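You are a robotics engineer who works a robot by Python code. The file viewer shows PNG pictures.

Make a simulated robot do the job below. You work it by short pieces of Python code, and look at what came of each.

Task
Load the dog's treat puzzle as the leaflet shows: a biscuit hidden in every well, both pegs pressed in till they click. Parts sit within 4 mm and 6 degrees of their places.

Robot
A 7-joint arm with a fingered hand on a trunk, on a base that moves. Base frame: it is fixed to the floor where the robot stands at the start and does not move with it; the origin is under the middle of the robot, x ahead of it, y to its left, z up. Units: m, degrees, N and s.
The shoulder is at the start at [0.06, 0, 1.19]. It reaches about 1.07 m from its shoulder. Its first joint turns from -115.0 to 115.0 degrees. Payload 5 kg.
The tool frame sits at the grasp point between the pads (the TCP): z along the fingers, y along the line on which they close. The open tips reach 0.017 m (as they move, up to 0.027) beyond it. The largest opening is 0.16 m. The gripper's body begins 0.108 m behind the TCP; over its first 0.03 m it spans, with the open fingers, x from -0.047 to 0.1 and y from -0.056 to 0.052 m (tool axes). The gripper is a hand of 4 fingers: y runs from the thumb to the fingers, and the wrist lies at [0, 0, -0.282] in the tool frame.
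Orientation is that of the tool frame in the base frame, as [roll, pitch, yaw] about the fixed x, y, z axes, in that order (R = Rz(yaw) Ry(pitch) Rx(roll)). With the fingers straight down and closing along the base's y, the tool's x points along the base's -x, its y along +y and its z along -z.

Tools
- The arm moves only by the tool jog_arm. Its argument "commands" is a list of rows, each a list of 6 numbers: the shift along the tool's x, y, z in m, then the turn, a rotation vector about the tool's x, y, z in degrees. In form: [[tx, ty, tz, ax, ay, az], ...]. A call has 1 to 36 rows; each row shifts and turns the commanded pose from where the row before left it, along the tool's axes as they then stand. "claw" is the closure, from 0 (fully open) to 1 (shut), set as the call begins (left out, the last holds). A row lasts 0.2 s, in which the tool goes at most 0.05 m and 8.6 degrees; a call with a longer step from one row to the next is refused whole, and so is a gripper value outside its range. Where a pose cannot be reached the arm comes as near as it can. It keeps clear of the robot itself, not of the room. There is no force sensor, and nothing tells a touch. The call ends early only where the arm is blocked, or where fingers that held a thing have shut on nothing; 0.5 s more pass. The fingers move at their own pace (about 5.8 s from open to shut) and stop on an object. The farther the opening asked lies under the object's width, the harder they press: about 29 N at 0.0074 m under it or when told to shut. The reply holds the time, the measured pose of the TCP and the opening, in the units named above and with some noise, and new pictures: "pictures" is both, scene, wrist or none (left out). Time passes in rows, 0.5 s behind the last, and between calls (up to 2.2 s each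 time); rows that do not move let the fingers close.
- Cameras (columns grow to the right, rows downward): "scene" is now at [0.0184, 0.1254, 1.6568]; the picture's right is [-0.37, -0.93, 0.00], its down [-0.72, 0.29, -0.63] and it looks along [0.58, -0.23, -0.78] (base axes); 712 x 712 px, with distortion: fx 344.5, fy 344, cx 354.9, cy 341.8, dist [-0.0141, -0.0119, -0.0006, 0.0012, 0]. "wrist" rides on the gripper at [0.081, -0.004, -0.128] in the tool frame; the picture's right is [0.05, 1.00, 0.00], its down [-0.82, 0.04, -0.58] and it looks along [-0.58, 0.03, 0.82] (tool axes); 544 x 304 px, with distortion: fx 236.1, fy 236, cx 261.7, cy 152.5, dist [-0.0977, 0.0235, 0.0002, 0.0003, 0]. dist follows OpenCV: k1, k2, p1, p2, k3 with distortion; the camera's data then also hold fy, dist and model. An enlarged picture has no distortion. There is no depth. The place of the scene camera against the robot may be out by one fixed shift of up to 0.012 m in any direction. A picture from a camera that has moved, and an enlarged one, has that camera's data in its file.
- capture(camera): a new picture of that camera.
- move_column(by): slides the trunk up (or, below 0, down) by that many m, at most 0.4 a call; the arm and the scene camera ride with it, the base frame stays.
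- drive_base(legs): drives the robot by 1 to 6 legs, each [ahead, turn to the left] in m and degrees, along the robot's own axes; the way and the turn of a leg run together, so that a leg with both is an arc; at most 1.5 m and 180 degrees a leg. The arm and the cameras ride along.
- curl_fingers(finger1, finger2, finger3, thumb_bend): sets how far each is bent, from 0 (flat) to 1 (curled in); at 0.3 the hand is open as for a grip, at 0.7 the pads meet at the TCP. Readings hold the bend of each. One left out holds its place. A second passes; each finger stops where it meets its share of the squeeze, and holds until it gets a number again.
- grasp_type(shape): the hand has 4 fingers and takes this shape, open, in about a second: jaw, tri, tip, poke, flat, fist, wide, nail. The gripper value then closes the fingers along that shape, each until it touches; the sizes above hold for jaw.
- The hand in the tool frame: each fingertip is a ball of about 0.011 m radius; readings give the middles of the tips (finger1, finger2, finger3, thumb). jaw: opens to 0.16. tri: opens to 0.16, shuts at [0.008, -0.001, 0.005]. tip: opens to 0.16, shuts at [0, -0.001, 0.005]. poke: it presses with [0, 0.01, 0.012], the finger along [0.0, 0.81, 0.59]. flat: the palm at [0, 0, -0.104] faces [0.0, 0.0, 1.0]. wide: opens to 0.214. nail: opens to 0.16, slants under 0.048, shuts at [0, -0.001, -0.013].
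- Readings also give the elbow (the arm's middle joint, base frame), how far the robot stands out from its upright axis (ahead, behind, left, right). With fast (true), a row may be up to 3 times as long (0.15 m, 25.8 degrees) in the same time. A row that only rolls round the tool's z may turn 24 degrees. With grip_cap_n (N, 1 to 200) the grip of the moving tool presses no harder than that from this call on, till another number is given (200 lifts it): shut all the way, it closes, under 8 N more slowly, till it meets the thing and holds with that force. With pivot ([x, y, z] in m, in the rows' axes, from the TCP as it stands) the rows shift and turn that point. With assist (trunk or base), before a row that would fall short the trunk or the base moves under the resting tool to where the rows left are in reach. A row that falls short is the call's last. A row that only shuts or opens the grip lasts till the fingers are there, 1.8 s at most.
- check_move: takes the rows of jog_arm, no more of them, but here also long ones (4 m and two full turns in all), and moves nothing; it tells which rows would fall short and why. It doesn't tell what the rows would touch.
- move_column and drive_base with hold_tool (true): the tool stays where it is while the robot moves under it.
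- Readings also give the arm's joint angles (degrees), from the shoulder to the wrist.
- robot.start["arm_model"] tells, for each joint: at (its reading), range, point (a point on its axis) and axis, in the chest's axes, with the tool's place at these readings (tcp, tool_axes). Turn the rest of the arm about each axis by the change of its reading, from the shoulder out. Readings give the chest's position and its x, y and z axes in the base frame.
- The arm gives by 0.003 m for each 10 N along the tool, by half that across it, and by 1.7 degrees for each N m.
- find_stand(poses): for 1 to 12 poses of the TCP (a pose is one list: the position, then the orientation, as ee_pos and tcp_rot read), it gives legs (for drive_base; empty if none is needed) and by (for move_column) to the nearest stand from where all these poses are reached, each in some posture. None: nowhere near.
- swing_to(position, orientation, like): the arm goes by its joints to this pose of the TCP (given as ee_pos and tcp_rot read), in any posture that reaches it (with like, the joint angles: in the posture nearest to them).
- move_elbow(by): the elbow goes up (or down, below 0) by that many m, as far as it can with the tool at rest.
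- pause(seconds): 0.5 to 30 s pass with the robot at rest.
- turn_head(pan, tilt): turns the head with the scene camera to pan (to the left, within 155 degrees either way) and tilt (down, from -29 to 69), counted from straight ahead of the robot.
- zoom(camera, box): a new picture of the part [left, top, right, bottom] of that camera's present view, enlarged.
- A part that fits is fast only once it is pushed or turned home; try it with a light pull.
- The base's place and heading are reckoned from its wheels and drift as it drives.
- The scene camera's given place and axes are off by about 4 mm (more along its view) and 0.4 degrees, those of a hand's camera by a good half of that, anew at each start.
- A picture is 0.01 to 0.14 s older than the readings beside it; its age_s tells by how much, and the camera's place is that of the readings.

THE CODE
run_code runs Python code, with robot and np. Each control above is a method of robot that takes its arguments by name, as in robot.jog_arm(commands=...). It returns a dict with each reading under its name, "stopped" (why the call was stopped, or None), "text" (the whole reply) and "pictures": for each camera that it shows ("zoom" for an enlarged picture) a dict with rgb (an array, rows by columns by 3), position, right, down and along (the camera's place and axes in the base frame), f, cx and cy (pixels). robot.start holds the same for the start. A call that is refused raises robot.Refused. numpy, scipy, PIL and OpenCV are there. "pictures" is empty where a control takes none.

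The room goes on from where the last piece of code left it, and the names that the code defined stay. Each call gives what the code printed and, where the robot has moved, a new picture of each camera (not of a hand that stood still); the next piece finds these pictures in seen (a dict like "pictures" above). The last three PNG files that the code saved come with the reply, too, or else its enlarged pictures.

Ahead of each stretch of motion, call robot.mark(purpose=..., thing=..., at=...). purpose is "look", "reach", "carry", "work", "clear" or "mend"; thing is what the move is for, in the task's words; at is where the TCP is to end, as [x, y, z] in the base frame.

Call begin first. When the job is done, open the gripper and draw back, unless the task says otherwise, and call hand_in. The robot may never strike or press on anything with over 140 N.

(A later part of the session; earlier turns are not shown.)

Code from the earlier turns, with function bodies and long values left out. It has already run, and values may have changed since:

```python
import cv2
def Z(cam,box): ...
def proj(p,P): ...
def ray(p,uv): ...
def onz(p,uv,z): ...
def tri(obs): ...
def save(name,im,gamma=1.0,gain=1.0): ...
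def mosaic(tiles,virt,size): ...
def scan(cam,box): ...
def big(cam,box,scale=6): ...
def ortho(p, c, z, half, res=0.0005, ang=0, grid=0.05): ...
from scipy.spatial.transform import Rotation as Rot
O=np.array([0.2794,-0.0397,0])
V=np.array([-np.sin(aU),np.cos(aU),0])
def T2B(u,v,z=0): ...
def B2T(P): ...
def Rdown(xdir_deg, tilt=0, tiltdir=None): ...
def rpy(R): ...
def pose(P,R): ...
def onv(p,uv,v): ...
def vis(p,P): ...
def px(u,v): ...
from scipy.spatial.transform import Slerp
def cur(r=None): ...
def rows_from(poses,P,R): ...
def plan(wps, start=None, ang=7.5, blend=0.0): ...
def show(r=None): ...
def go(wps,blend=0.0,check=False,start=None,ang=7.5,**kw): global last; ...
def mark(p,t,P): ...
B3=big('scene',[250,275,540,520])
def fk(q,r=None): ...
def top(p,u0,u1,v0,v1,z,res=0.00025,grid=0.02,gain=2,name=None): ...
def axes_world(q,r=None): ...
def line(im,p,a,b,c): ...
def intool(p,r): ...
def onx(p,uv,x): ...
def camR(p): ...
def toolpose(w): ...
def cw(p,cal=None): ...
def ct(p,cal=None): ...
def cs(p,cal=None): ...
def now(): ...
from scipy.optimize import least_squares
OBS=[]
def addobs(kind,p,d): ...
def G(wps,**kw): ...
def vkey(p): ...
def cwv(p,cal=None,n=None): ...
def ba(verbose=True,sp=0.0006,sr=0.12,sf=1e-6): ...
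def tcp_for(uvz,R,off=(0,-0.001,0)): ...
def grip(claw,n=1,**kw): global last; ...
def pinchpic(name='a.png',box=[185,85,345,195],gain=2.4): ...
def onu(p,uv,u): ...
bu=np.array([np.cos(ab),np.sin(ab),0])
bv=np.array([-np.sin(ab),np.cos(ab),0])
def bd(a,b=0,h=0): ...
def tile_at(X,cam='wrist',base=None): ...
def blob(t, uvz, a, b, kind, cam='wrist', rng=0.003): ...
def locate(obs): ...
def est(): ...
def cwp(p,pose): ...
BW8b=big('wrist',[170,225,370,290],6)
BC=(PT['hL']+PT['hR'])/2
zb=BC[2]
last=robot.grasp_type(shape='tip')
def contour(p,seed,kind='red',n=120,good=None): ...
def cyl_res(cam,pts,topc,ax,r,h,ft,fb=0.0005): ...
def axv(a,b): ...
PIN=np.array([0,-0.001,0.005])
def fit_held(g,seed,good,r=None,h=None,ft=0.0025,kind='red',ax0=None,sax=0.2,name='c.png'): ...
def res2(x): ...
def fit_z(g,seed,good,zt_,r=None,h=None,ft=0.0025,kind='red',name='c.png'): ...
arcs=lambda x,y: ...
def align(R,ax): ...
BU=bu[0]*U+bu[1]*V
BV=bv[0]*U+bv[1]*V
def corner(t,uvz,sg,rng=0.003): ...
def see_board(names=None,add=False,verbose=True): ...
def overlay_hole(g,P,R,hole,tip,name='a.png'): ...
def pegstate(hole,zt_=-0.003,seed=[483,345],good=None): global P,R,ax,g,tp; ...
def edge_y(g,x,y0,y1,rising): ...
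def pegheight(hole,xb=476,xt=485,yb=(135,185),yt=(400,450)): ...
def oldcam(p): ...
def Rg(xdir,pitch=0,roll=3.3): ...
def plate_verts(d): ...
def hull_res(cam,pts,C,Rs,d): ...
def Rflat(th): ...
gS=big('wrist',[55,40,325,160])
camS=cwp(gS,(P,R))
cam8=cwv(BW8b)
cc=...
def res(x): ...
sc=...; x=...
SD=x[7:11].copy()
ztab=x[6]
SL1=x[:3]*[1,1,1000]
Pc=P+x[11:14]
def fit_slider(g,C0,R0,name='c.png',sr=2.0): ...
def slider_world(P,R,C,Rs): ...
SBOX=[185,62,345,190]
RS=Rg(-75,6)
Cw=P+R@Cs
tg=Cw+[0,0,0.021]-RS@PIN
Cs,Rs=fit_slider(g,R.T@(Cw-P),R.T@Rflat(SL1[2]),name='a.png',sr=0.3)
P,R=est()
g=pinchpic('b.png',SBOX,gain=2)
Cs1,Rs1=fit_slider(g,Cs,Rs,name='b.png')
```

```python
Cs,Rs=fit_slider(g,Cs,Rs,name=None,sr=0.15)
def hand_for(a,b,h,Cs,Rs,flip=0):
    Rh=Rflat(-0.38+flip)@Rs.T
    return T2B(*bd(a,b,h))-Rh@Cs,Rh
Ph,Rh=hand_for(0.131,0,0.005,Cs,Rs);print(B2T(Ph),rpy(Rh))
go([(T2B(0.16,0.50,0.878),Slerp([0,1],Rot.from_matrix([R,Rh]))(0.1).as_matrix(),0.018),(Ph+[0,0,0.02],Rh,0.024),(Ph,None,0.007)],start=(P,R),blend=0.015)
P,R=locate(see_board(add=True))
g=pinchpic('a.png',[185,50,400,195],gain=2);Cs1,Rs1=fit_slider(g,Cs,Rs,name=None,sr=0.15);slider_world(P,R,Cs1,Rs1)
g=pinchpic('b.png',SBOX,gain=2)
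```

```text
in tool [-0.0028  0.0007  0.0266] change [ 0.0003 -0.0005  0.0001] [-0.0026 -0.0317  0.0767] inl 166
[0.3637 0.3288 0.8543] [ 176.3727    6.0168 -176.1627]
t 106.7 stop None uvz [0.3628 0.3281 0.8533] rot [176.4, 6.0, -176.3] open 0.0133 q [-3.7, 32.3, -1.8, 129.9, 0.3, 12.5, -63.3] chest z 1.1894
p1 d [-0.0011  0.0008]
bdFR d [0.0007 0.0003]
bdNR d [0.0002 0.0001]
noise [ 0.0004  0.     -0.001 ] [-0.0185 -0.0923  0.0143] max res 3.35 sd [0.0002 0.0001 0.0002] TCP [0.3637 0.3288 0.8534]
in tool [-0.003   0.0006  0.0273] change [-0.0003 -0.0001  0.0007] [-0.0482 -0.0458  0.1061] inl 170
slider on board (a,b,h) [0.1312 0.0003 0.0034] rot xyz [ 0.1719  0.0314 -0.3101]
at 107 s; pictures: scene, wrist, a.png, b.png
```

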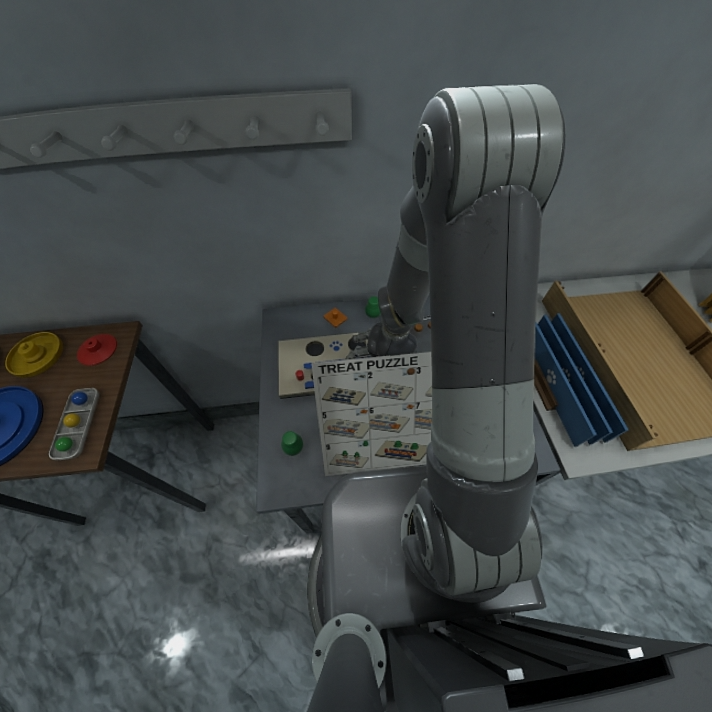

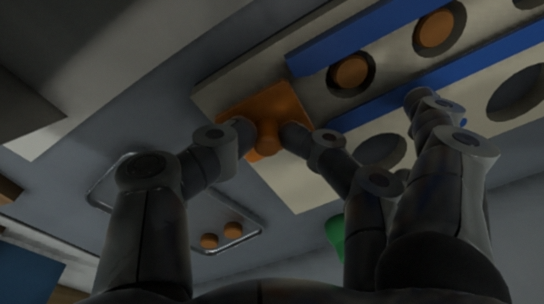

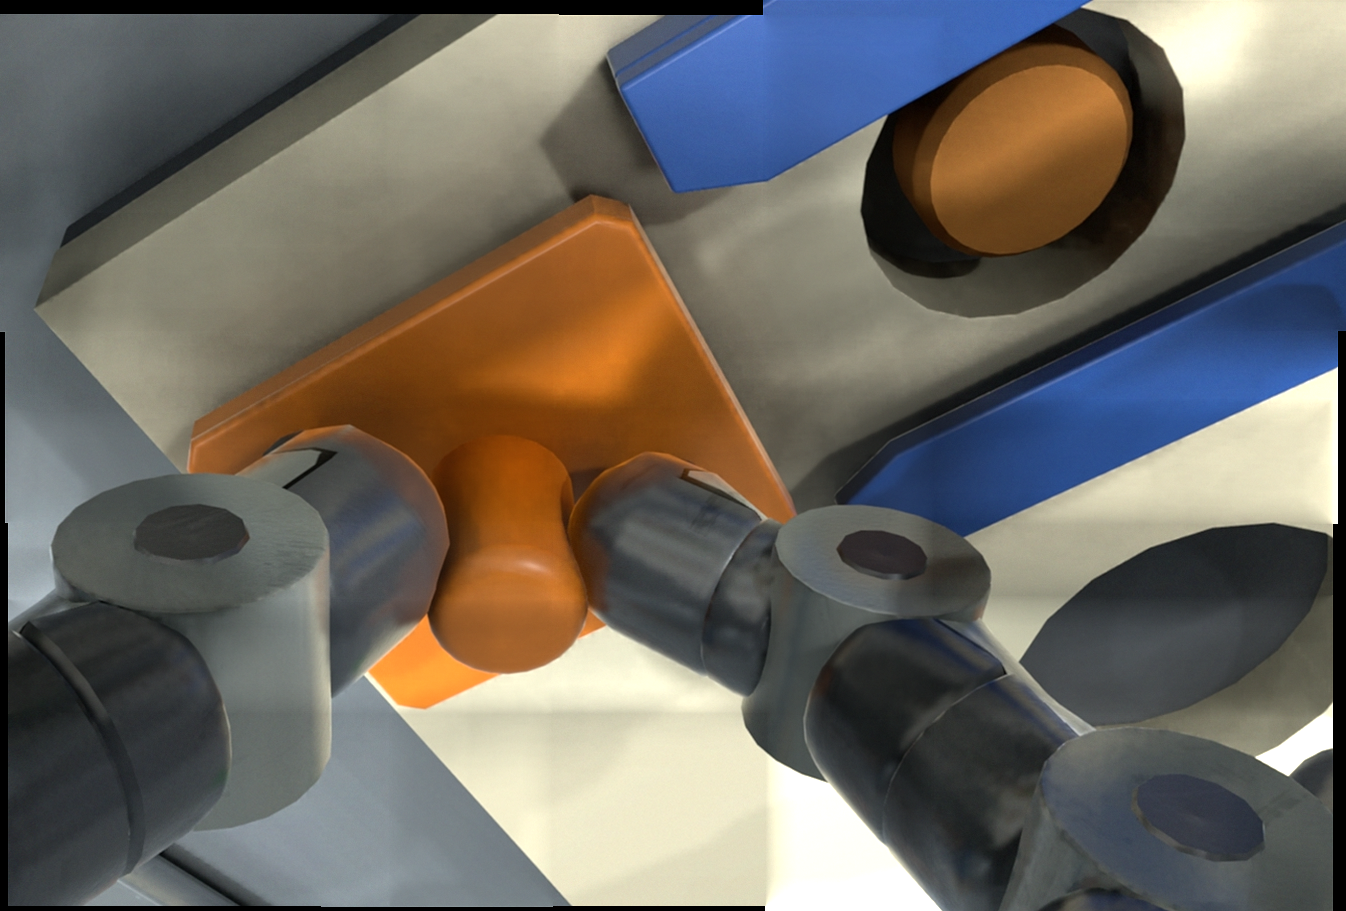

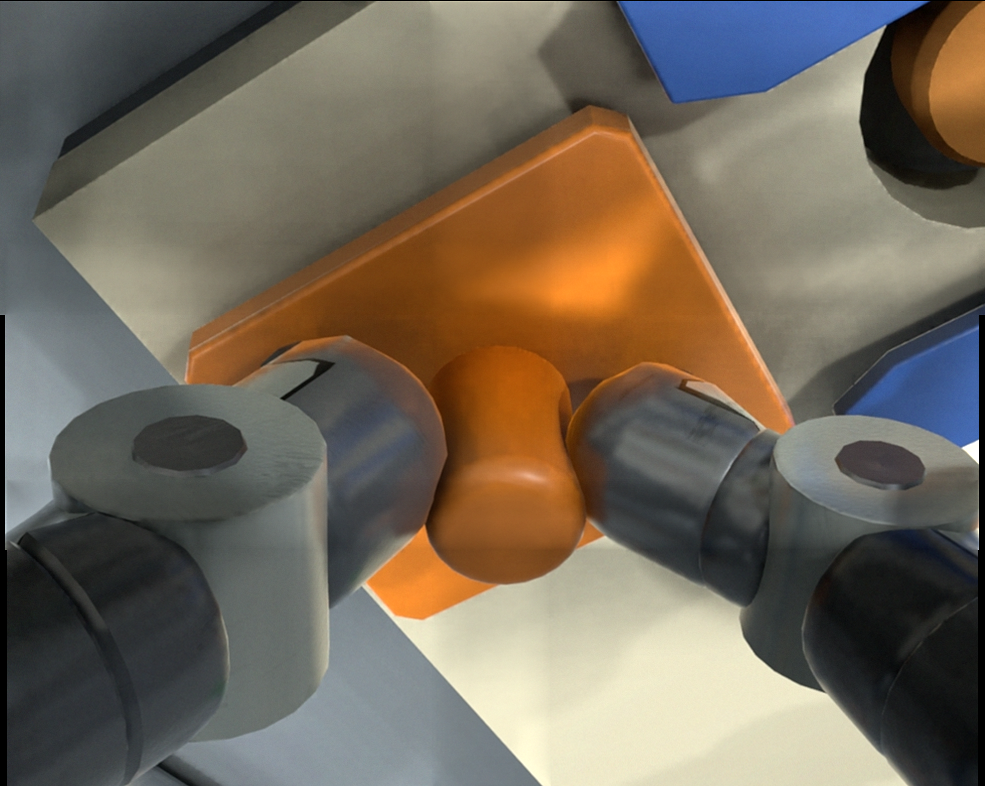

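```python
OBS[:]=[o for o in OBS if not(o[2]=='p1' and vkey(o[1])==vkey(g))]
Cs,Rs=Cs1,Rs1
def slstate(name='a.png',box=[185,50,400,195],sr=0.3):
    global P,R,g,Cs1,Rs1
    ob=see_board(verbose=False);print([o[1] for o in ob])
    P,R=locate(ob) if len(ob)>1 else est()
    g=pinchpic(name,box,gain=2);Cs1,Rs1=fit_slider(g,Cs,Rs,name=None,sr=sr);slider_world(P,R,Cs1,Rs1)
Ph,Rh=hand_for(0.130,0,-0.0002,Cs,Rs)
mark('work','slide the first slider to the left peg',hand_for(-0.061,0,0,Cs,Rs)[0])
go([(Ph,Rh,0.002),(hand_for(0.105,0,0.0,Cs,Rs)[0],None,0.004)],start=(P,R))
slstate()
```

```text
t 108.8 stop None uvz [0.3363 0.328  0.8517] rot [176.5, 6.0, -175.9] open 0.0132 q [-8.4, 32.8, -2.8, 129.8, 0.9, 12.1, -60.2] chest z 1.1894
['p3', 'p4', 'bdFR', 'bdNR']
noise [-0.0006  0.0008  0.0005] [-0.0043 -0.0464  0.0465] max res 0.44 sd [0.0001 0.0002 0.0002] TCP [0.3362 0.3281 0.8509]
in tool [-0.0028  0.001   0.0268] change [ 0.0003  0.0004 -0.0005] [-0.0108 -0.1087 -0.2065] inl 105
slider on board (a,b,h) [ 0.1033 -0.0007  0.0014] rot xyz [ 0.1116 -0.1704  0.5021]
at 109 s; pictures: scene, wrist, a.png
```

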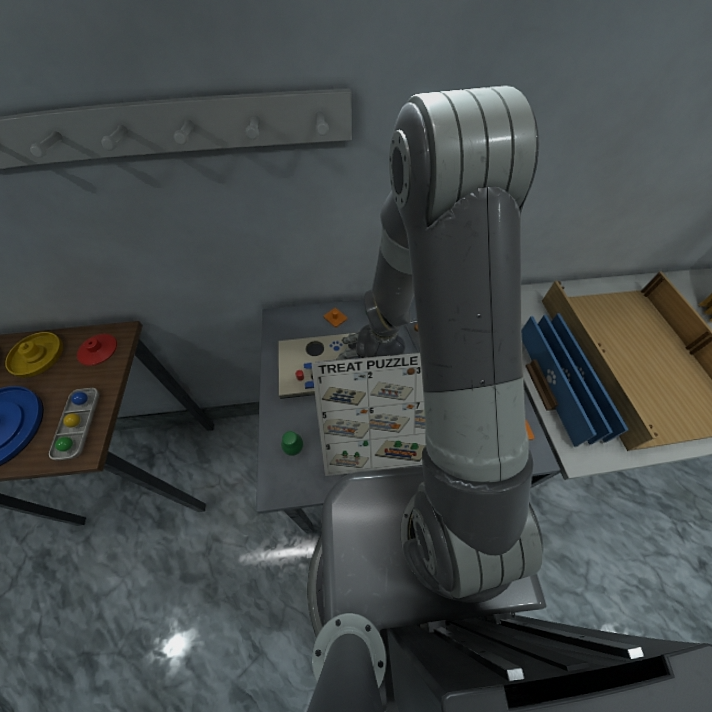

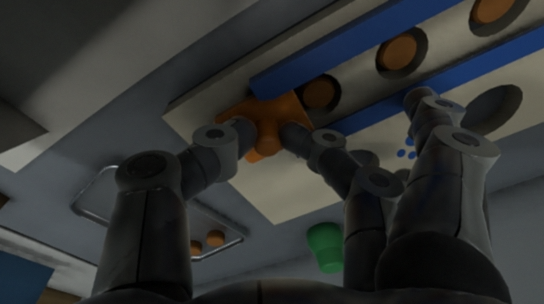

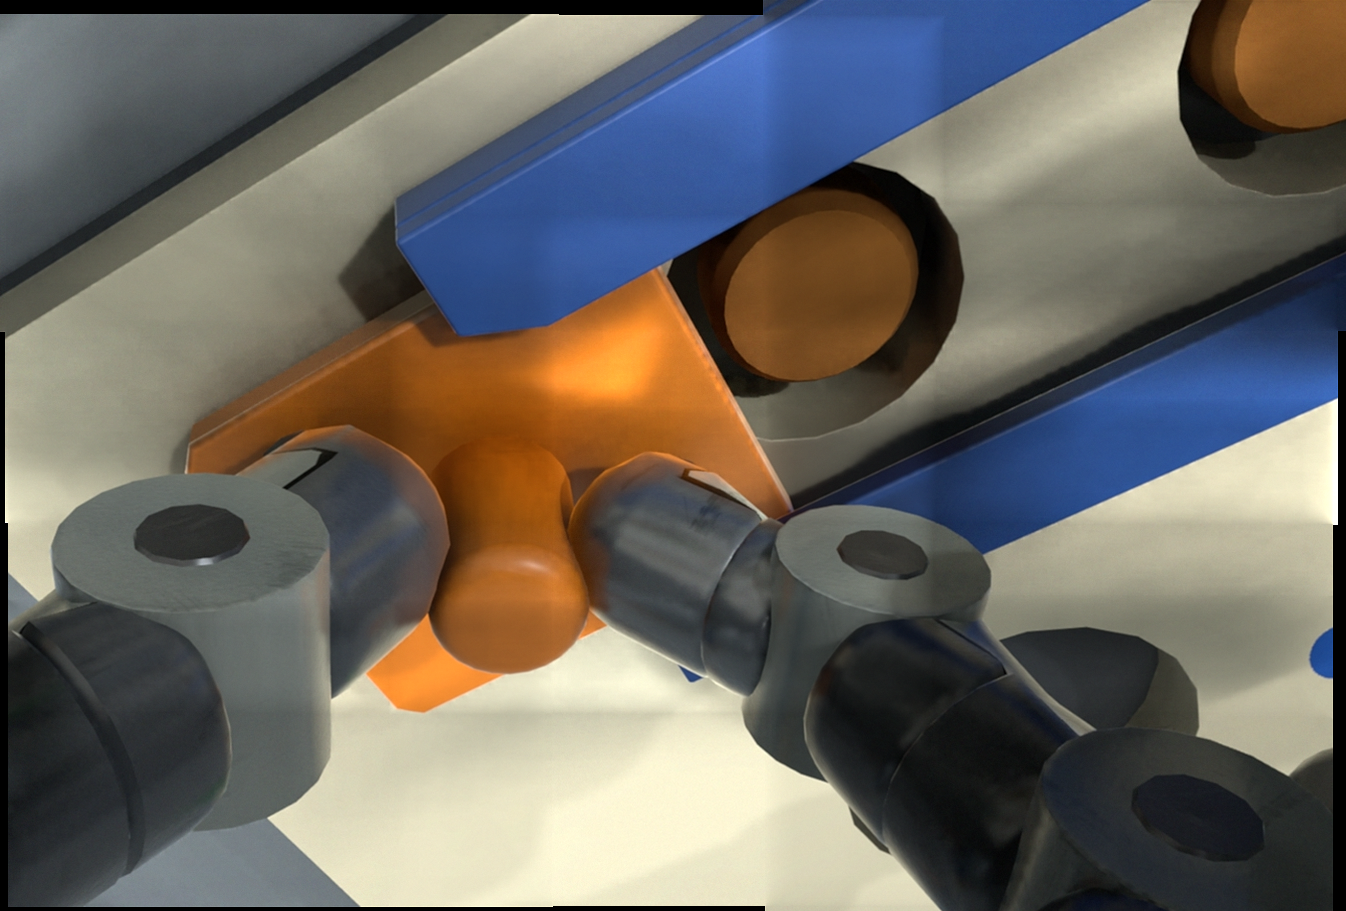

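```python
Rh=Rot.from_euler('z',-0.35,degrees=True).as_matrix()@R
P1=P+(-0.056-0.1033)*BU+0.0005*BV
go([(P+(-0.02)*BU+0.0005*BV,Rh,0.007),(P1+0.012*BU,None,0.012),(P1,None,0.006)],start=(P,R))
slstate()
```

```text
t 112.4 stop None uvz [0.1783 0.3316 0.8521] rot [176.6, 6.3, -176.2] open 0.0149 q [-36.5, 35.9, -10.5, 122.9, 4.7, 18.1, -44.3] chest z 1.1885
['paw', 'p1', 'p2', 'p3', 'p4', 'bdNR']
noise [ 0.0003 -0.0012 -0.0007] [-0.1423  0.0161  0.0972] max res 0.85 sd [0.0003 0.0002 0.0003] TCP [0.1796 0.3321 0.8516]
in tool [-0.0115  0.0051  0.0317] change [-0.0085  0.0045  0.0045] [-0.0063  0.0507  0.3777] inl 144
slider on board (a,b,h) [-0.0518  0.0124 -0.0016] rot xyz [-0.0044 -0.2418 -0.3377]
at 112 s; pictures: scene, wrist, a.png
```

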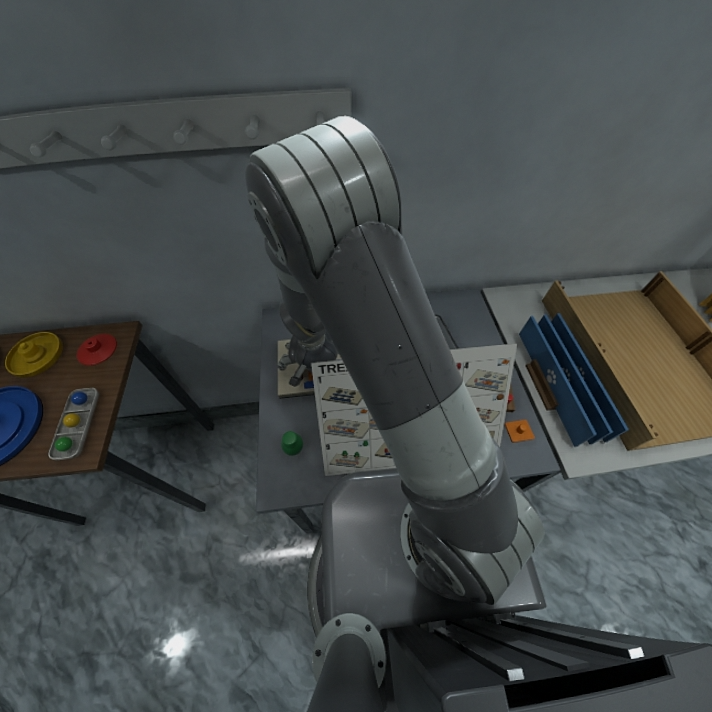

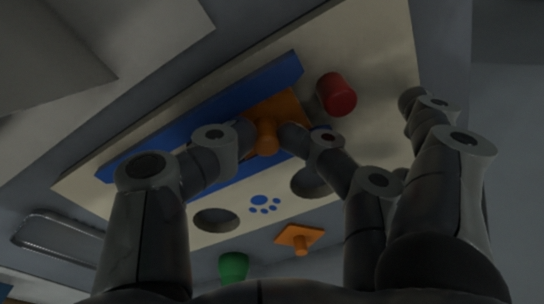

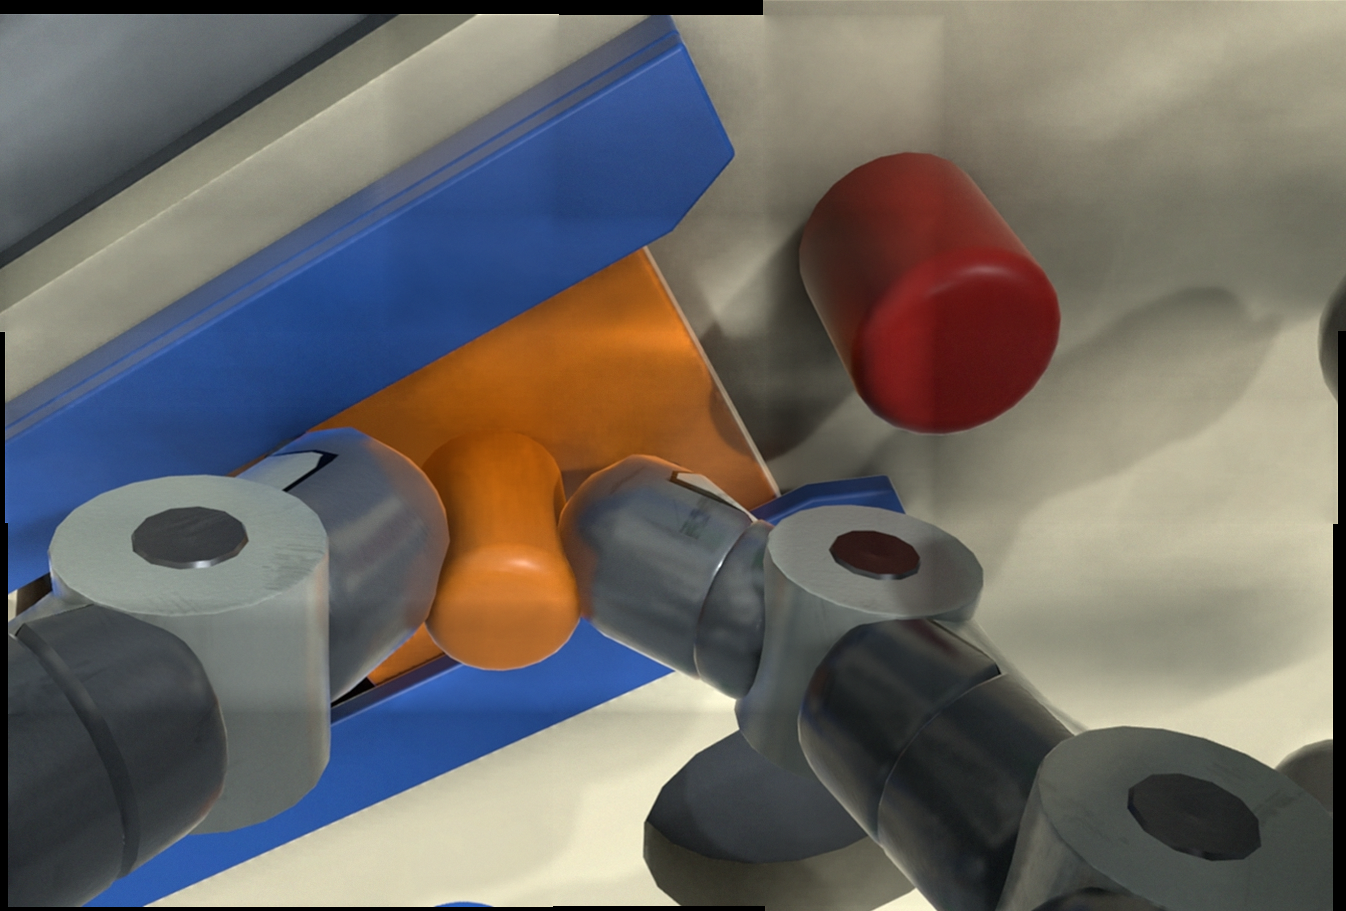

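```python
def onboard(p,uv,h,pose=None):
    d=B2T(onz(cwp(p,pose or (P,R)),uv,zb+h))-BC;return np.c_[d@bu,d@bv]
e=onboard(g,[[645,250],[775,495]],0.0053);print(e,'knob',onboard(g,[[502,610]],0.027),'rail',onboard(g,[[682,42],[734,153],[673,231]],0.010))
a=e[:,0].mean()+SD[0]/2;print('a',a)
go([(P+(-0.0618-a)*BU-0.001*BV,R,0.004)],start=(P,R))
mark('clear','first slider',T2B(0.18,0.35,0.875))
grip(0.83)
P,R=locate(see_board(verbose=False));g=pinchpic('a.png',[185,50,400,195],gain=2)
```

```text
[[-0.0825 -0.0164]
 [-0.0821  0.022 ]] knob [[-0.0517  0.0032]] rail [[-0.0953 -0.0362]
 [-0.0952 -0.0235]
 [-0.0864 -0.0191]]
a -0.052516619859465194
t 113.4 stop None uvz [0.172  0.3312 0.8523] rot [176.5, 6.3, -176.3] open 0.0149 q [-37.8, 36.0, -10.8, 122.5, 4.7, 18.5, -43.3] chest z 1.1884
t 114.9 stop None uvz [0.1657 0.3326 0.8533] rot [176.3, 6.2, -176.1] open 0.0299 q [-37.7, 36.0, -10.6, 122.0, 4.6, 18.9, -43.5] chest z 1.1888
[-0.0004, 0.0252, 0.006] [-0.0001, -0.0236, 0.0023] [0.01, 0.63, 0.02, 0.63]
noise [-0.0003 -0.0006 -0.0005] [-0.175  -0.0077  0.1183] max res 0.69 sd [0.0002 0.0002 0.0002] TCP [0.1666 0.3341 0.8531]
at 115 s; pictures: scene, wrist, a.png
```

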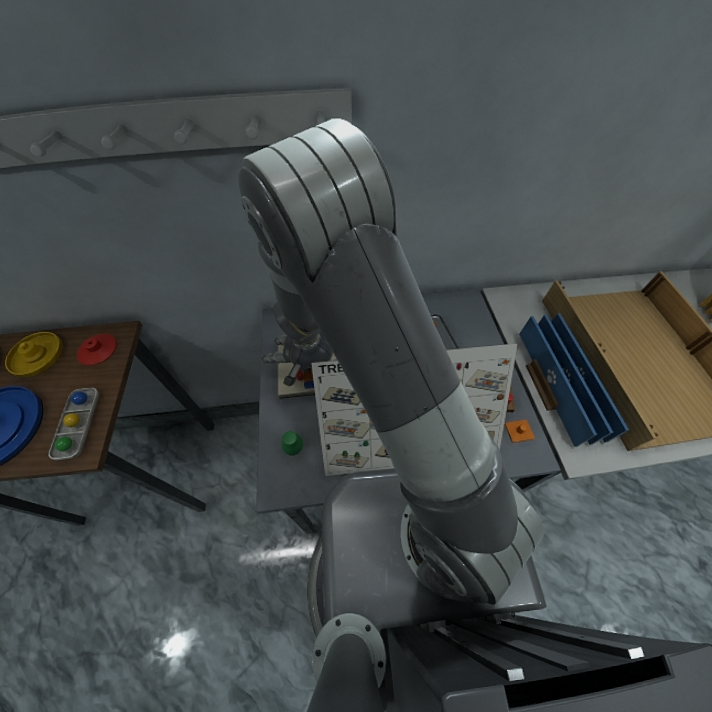

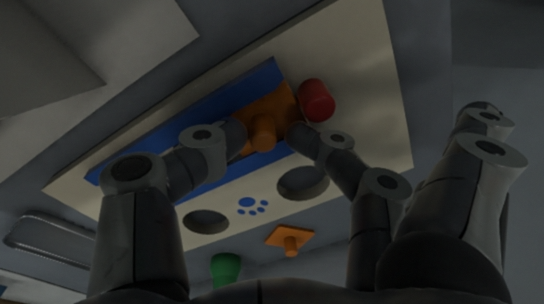

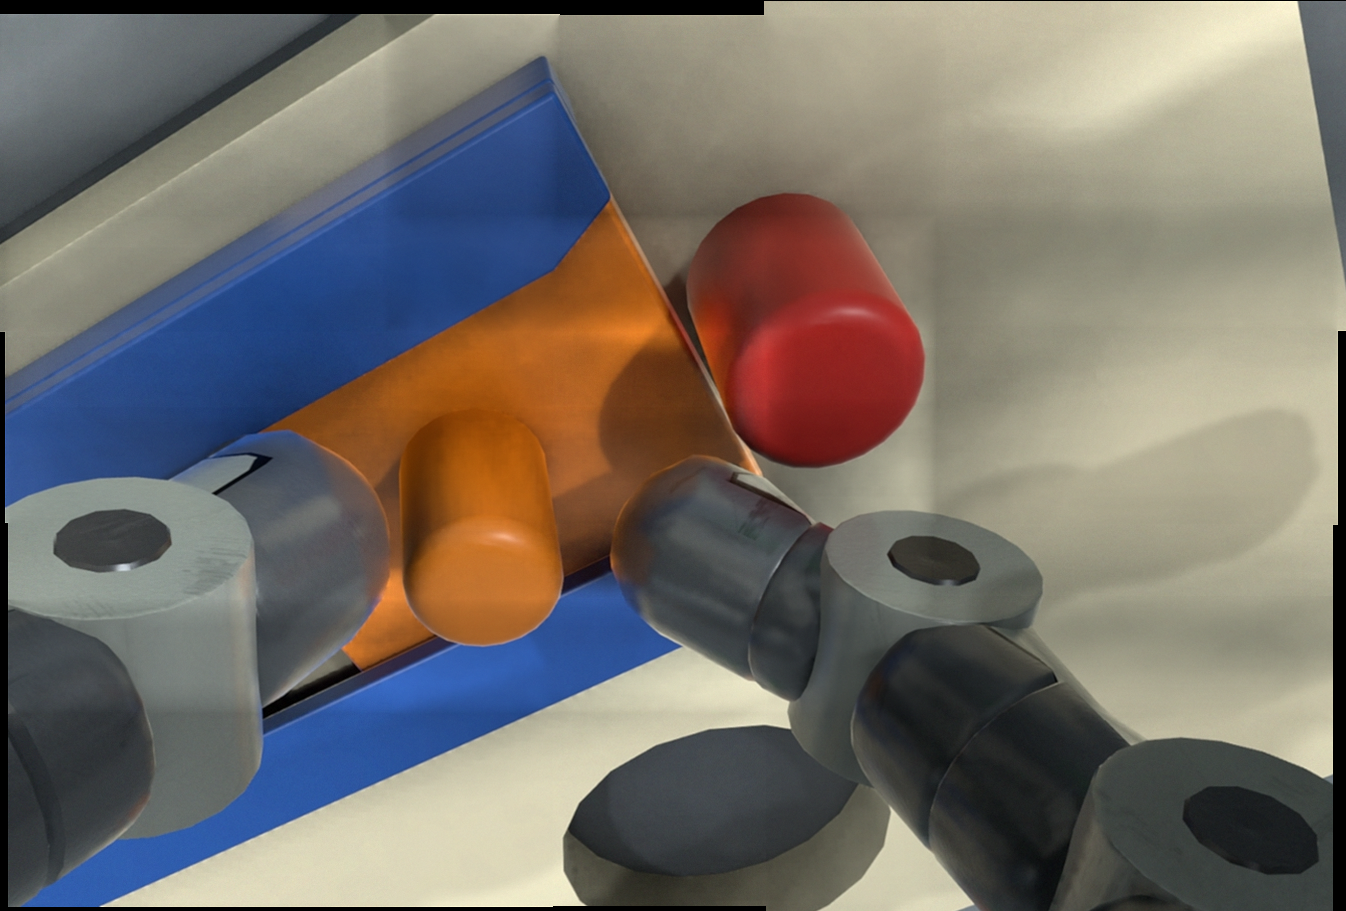

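```python
e=onboard(g,[[610,202],[755,470]],0.0053);print(e,'a',e[:,0].mean()+SD[0]/2,'knob',onboard(g,[[483,586]],0.027),'rail',onboard(g,[[553,94],[609,199],[552,271]],0.010))
def scene_shift(box):
    t=Z('scene',box);h,w=t['rgb'].shape[:2];u,v=np.meshgrid(np.arange(w),np.arange(h))
    ref=cv2.remap(B3['rgb'],((u-t['cx'])/t['f']*B3['f']+B3['cx']).astype(np.float32),((v-t['cy'])/t['f']*B3['f']+B3['cy']).astype(np.float32),cv2.INTER_LINEAR)
    a=t['rgb'].mean(2);b=ref.mean(2);return np.stack([a,b,b],2)
save('a.png',scene_shift([255,320,415,480]),gain=1.8)
```

```text
[[-0.0945 -0.0207]
 [-0.0944  0.0202]] a -0.06468449871309534 knob [[-0.0641  0.0021]] rail [[-0.0951 -0.0359]
 [-0.095  -0.0233]
 [-0.0861 -0.0192]]
at 115 s; pictures: a.png
```

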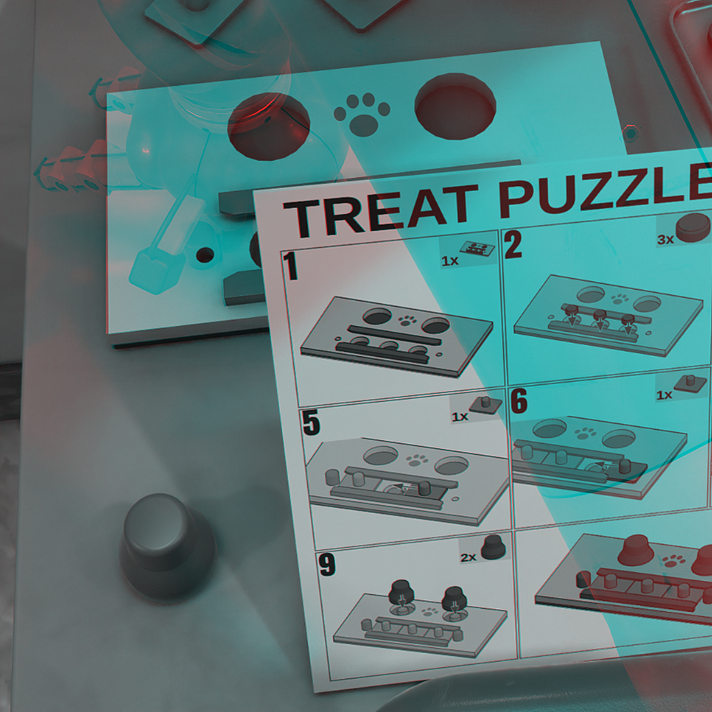

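```python
tg=P+0.0072*BU-0.006*BV+[0,0,-0.0008]
mark('mend','nudge the first slider back over its well',tg)
go([(P-0.005*BV+0.002*BU+[0,0,-0.0008],R,0.003),(tg,R,0.002)],start=(P,R))
P,R=locate(see_board(verbose=False));g=pinchpic('a.png',[185,50,400,195],gain=2)
def front_edge(g,a0,sign=1,rng=0.008,h=0.0053):
    # end edge of a slider's top face; sign=+1: orange lies toward +a
    c=cwp(g,(P,R));im=cv2.GaussianBlur(g['rgb'].astype(np.float32),(0,0),1)+2;ch=np.log(im[...,0]/im[...,2])-2*np.clip(np.log(im[...,0]/im[...,1])-0.85,0,None)
    s=np.arange(-rng,rng,0.00005);bs=np.linspace(-0.018,0.018,13)
    X=T2B(*bd(a0,0,h))+bs[:,None,None]*BV+s[None,:,None]*BU;uv=proj(c,X.reshape(-1,3)).astype(np.float32).reshape(13,-1,2)
    pr=cv2.remap(ch,uv[...,0],uv[...,1],cv2.INTER_LINEAR,borderMode=cv2.BORDER_REPLICATE);gr=sign*(pr[:,8:]-pr[:,:-8])
    e=a0+s[4:-4][gr.argmax(1)]+sign*SD[0]/2;print('slider middle a:',e,'median',np.median(e).round(4));return np.median(e)
front_edge(g,-0.092)
```

```text
t 116.1 stop None uvz [0.1705 0.3304 0.855 ] rot [176.1, 6.5, -175.8] open 0.0263 q [-37.4, 35.3, -10.5, 123.2, 4.6, 17.9, -43.6] chest z 1.1888
noise [0.0018 0.0009 0.0013] [ 0.073  -0.0351 -0.0194] max res 0.49 sd [0.0003 0.0002 0.0003] TCP [0.171  0.3328 0.8559]
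slider middle a: [-0.0645 -0.0645 -0.0645 -0.0646 -0.0645 -0.0644 -0.0644 -0.0687 -0.0669 -0.0659 -0.0645 -0.0644 -0.0644] median -0.0645
at 116 s; pictures: scene, wrist, a.png
```

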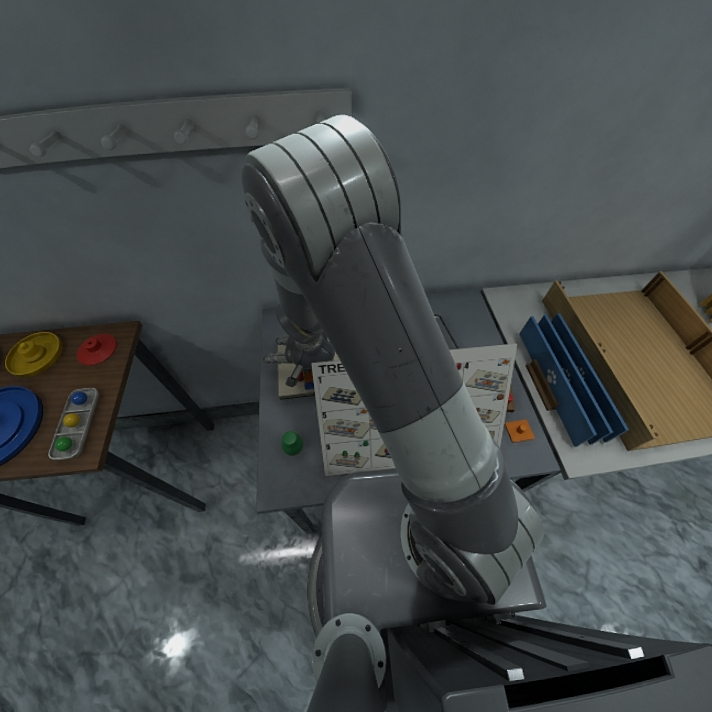

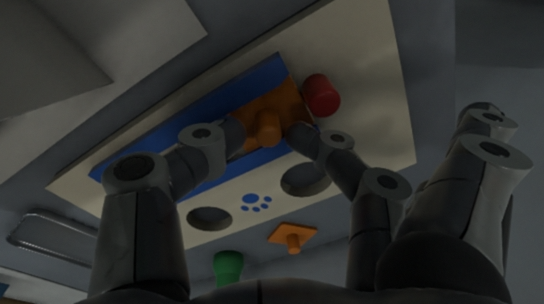

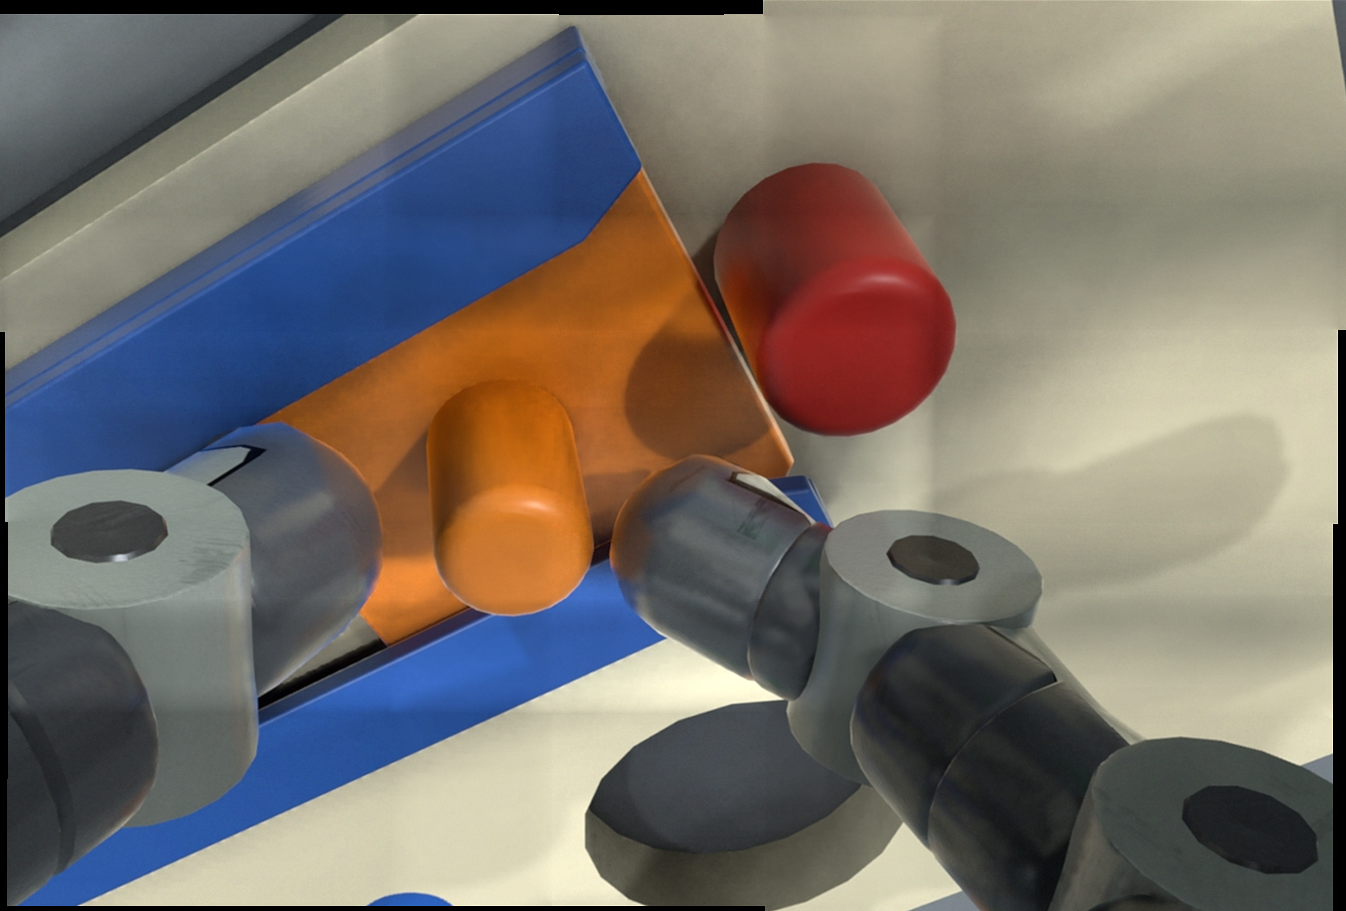

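```python
print(last['text'])
print(robot.check_move(commands=[[0.]*6])['text'])
go([(P+0.005*BU-0.004*BV+[0,0,-0.003],R,0.004)],start=(P,R),check=True)
Pf,Rf,pts=fk(last['joint angles']);print(B2T(Pf),[B2T(p) for p in pts])
gs=big('scene',[255,270,375,410]);im=np.clip(gs['rgb']*2.0,0,255).astype(np.uint8).copy()
line(im,cs(gs),pts[5],Pf,(255,0,0));line(im,cs(gs),pts[3],pts[5],(0,255,0));save('a.png',im)
```

```text
t: 116.1
ee_pos: [0.645, 0.0281, 0.855]
tcp_rot: [176.1, 6.5, -175.8]
opening: 0.0263
shape: tip
bend: [0.02, 0.63, 0.01, 0.64]
fingertips: [[0.0304, 0.1251, -0.0151], [-0.0004, 0.0252, 0.006], [-0.0298, 0.124, -0.0132], [0.0003, -0.0244, 0.0035]]
joint angles: [-37.4, 35.3, -10.5, 123.2, 4.6, 17.9, -43.6]
elbow: [0.4986, -0.1435, 1.4794]
joints allow a turn about the tool's z of: [290.0, -190.0]
trunk travel left (down, up): [-0.799, 0.191]
robot x, y, heading: [0.3635, -0.416, 34.7]
stands out: [0.587, 0.302, 0.347, 0.345]
chest position: [0.3653, -0.4174, 1.1888]
chest axes: [[0.8214, 0.5703, -0.0005], [-0.5703, 0.8214, -0.0003], [0.0002, 0.0006, 1.0]]
head pan, tilt: [-5.1, 55.1]
every row is in reach
fingertips at the last pose, as now bent (base frame): [[0.601, 0.141, 0.869], [0.64, 0.045, 0.846], [0.661, 0.144, 0.874], [0.643, -0.004, 0.845]]
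2 every row is in reach
fingertips at the last pose, as now bent (base frame): [[0.601, 0.135, 0.866], [0.64, 0.039, 0.843], [0.66, 0.138, 0.872], [0.643, -0.01, 0.842]]
[0.1712 0.3292 0.8548] [array([ 0.3543, -0.1038,  1.0889]), array([ 0.3543, -0.1037,  1.1889]), array([ 0.3164, -0.0483,  1.2835]), array([0.216 , 0.1112, 1.482 ]), array([0.1893, 0.1911, 1.3806]), array([0.1694, 0.2923, 1.134 ]), array([0.1699, 0.3015, 1.0646])]
at 116 s; pictures: scene, wrist, a.png
```

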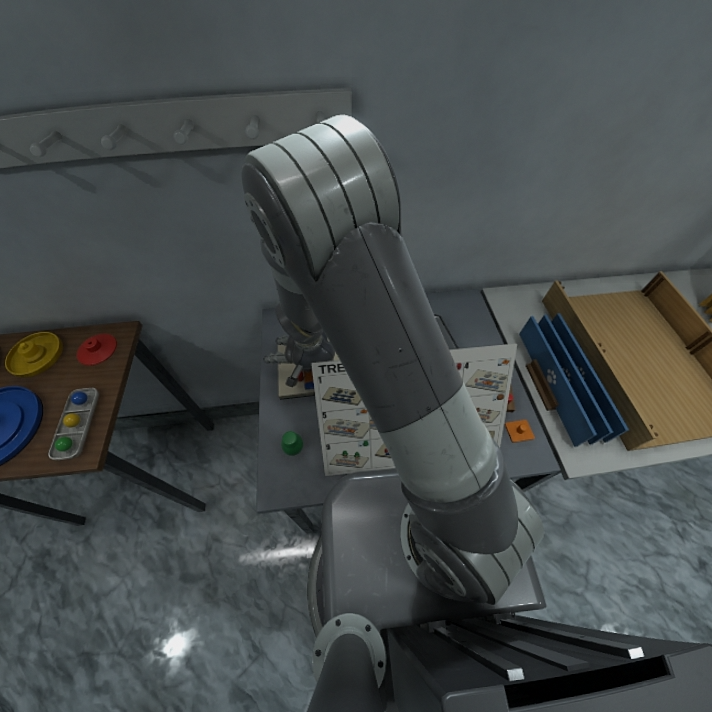

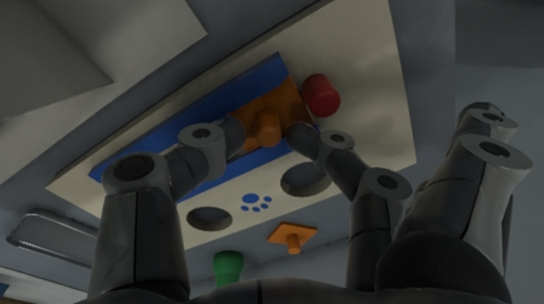

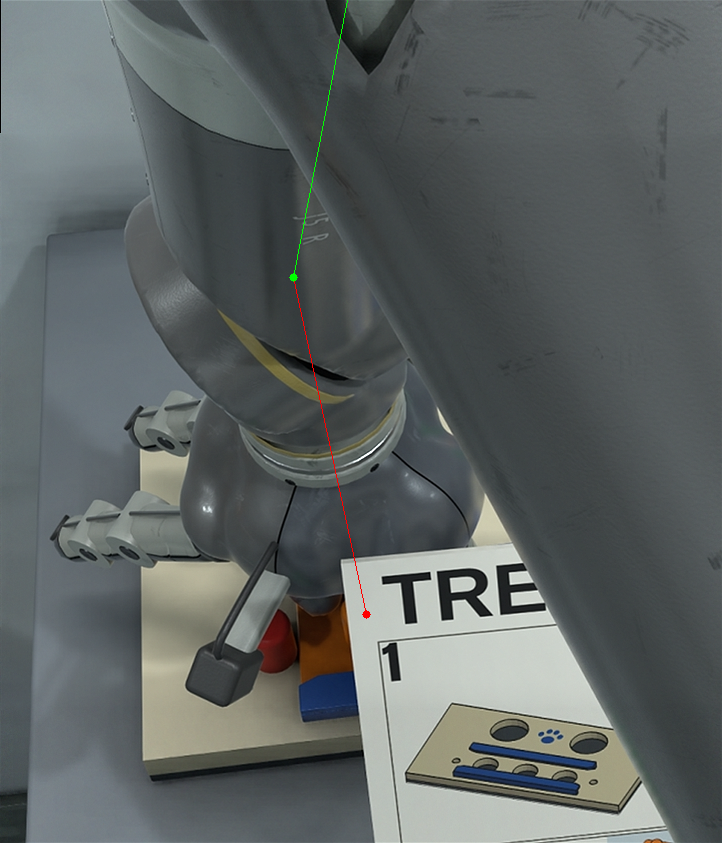

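```python
import re,ast
def cmd():
    rng=np.random.default_rng(0);A=[];B=[];ft=np.array(last['fingertips'])
    for i in range(10):
        d=rng.uniform(-0.15,0.15,3);t=robot.check_move(commands=[[float(x) for x in d]+[0,0,0]])['text']
        m=re.search(r'base frame\): (\[\[.*\]\])',t)
        if m: A+=list(ft+d);B+=ast.literal_eval(m.group(1))
    A=np.array(A);B=np.array(B);Rc=Rot.align_vectors(B-B.mean(0),A-A.mean(0))[0].as_matrix()
    return B.mean(0)-Rc@A.mean(0),Rc
def lag(pose=None):
    Pc,Rc=cmd();Pa,Ra=pose or est()
    print('cmd',B2T(Pc),rpy(Rc),'actual-cmd',B2T(Pa)-B2T(Pc),'rot(u,v,z)',B2T(O+np.degrees(Rot.from_matrix(Ra@Rc.T).as_rotvec())));return Pc,Rc
Pc,Rc=lag((P,R));lag(cur())
q=np.array(last['joint angles']);Pf,Rf,_=fk(q)
def f(dq):
    p,r,_=fk(q+dq);return np.r_[(p-Pf-(Pc-P))*1000,np.degrees(Rot.from_matrix(r@Rf.T@R@Rc.T).as_rotvec())*10,dq*0.1]
print('joint change to reach cmd',least_squares(f,np.zeros(7)).x)
```

```text
cmd [0.1746 0.3225 0.85  ] [ 176.5175    5.8944 -176.2029] actual-cmd [-0.0036  0.0102  0.0059] rot(u,v,z) [ 0.8079 -0.0308  0.5294]
cmd [0.1746 0.3225 0.85  ] [ 176.5175    5.8944 -176.2029] actual-cmd [-0.0041  0.0079  0.005 ] rot(u,v,z) [0.7342 0.008  0.4479]
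joint change to reach cmd [ 0.513   0.1978  0.5844  1.121   0.6429 -0.7069  0.1542]
at 116 s; pictures: scene, wrist
```

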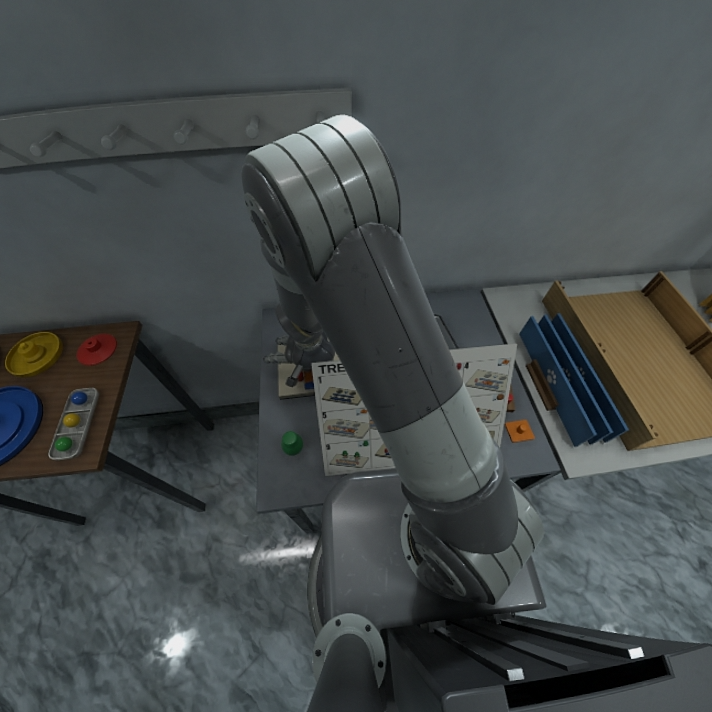

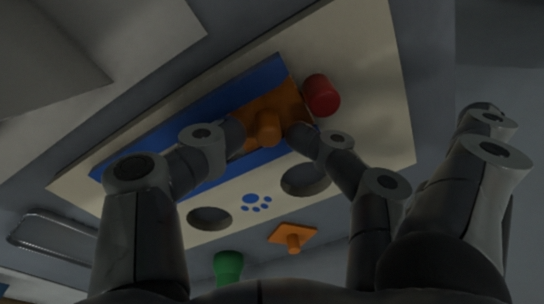

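```python
Rn=Rg(-124,0)
go([(T2B(0.169,0.3305,0.853),Rn,0.003)],start=(Pc,Rc),ang=2)
P,R=locate(see_board(verbose=False));Pc,Rc=lag((P,R));g=pinchpic('a.png',[185,50,400,195],gain=2);a=front_edge(g,-0.092)
```

```text
t 117.4 stop None uvz [0.1667 0.3363 0.8567] rot [176.2, 0.7, -176.1] open 0.0308 q [-29.0, 36.2, -4.3, 119.3, 5.1, 24.8, -50.4] chest z 1.1887
noise [0.0024 0.0016 0.001 ] [ 0.0713 -0.0332  0.0075] max res 0.94 sd [0.0003 0.0002 0.0003] TCP [0.1672 0.3382 0.857 ]
cmd [0.1691 0.3303 0.8531] [ 176.7183    0.0211 -176.2453] actual-cmd [-0.0019  0.0079  0.0039] rot(u,v,z) [0.8737 0.142  0.3397]
slider middle a: [-0.0645 -0.0645 -0.0645 -0.0646 -0.0645 -0.0644 -0.0643 -0.0645 -0.0644 -0.0644 -0.0644 -0.0644 -0.0644] median -0.0644
at 117 s; pictures: scene, wrist, a.png
```

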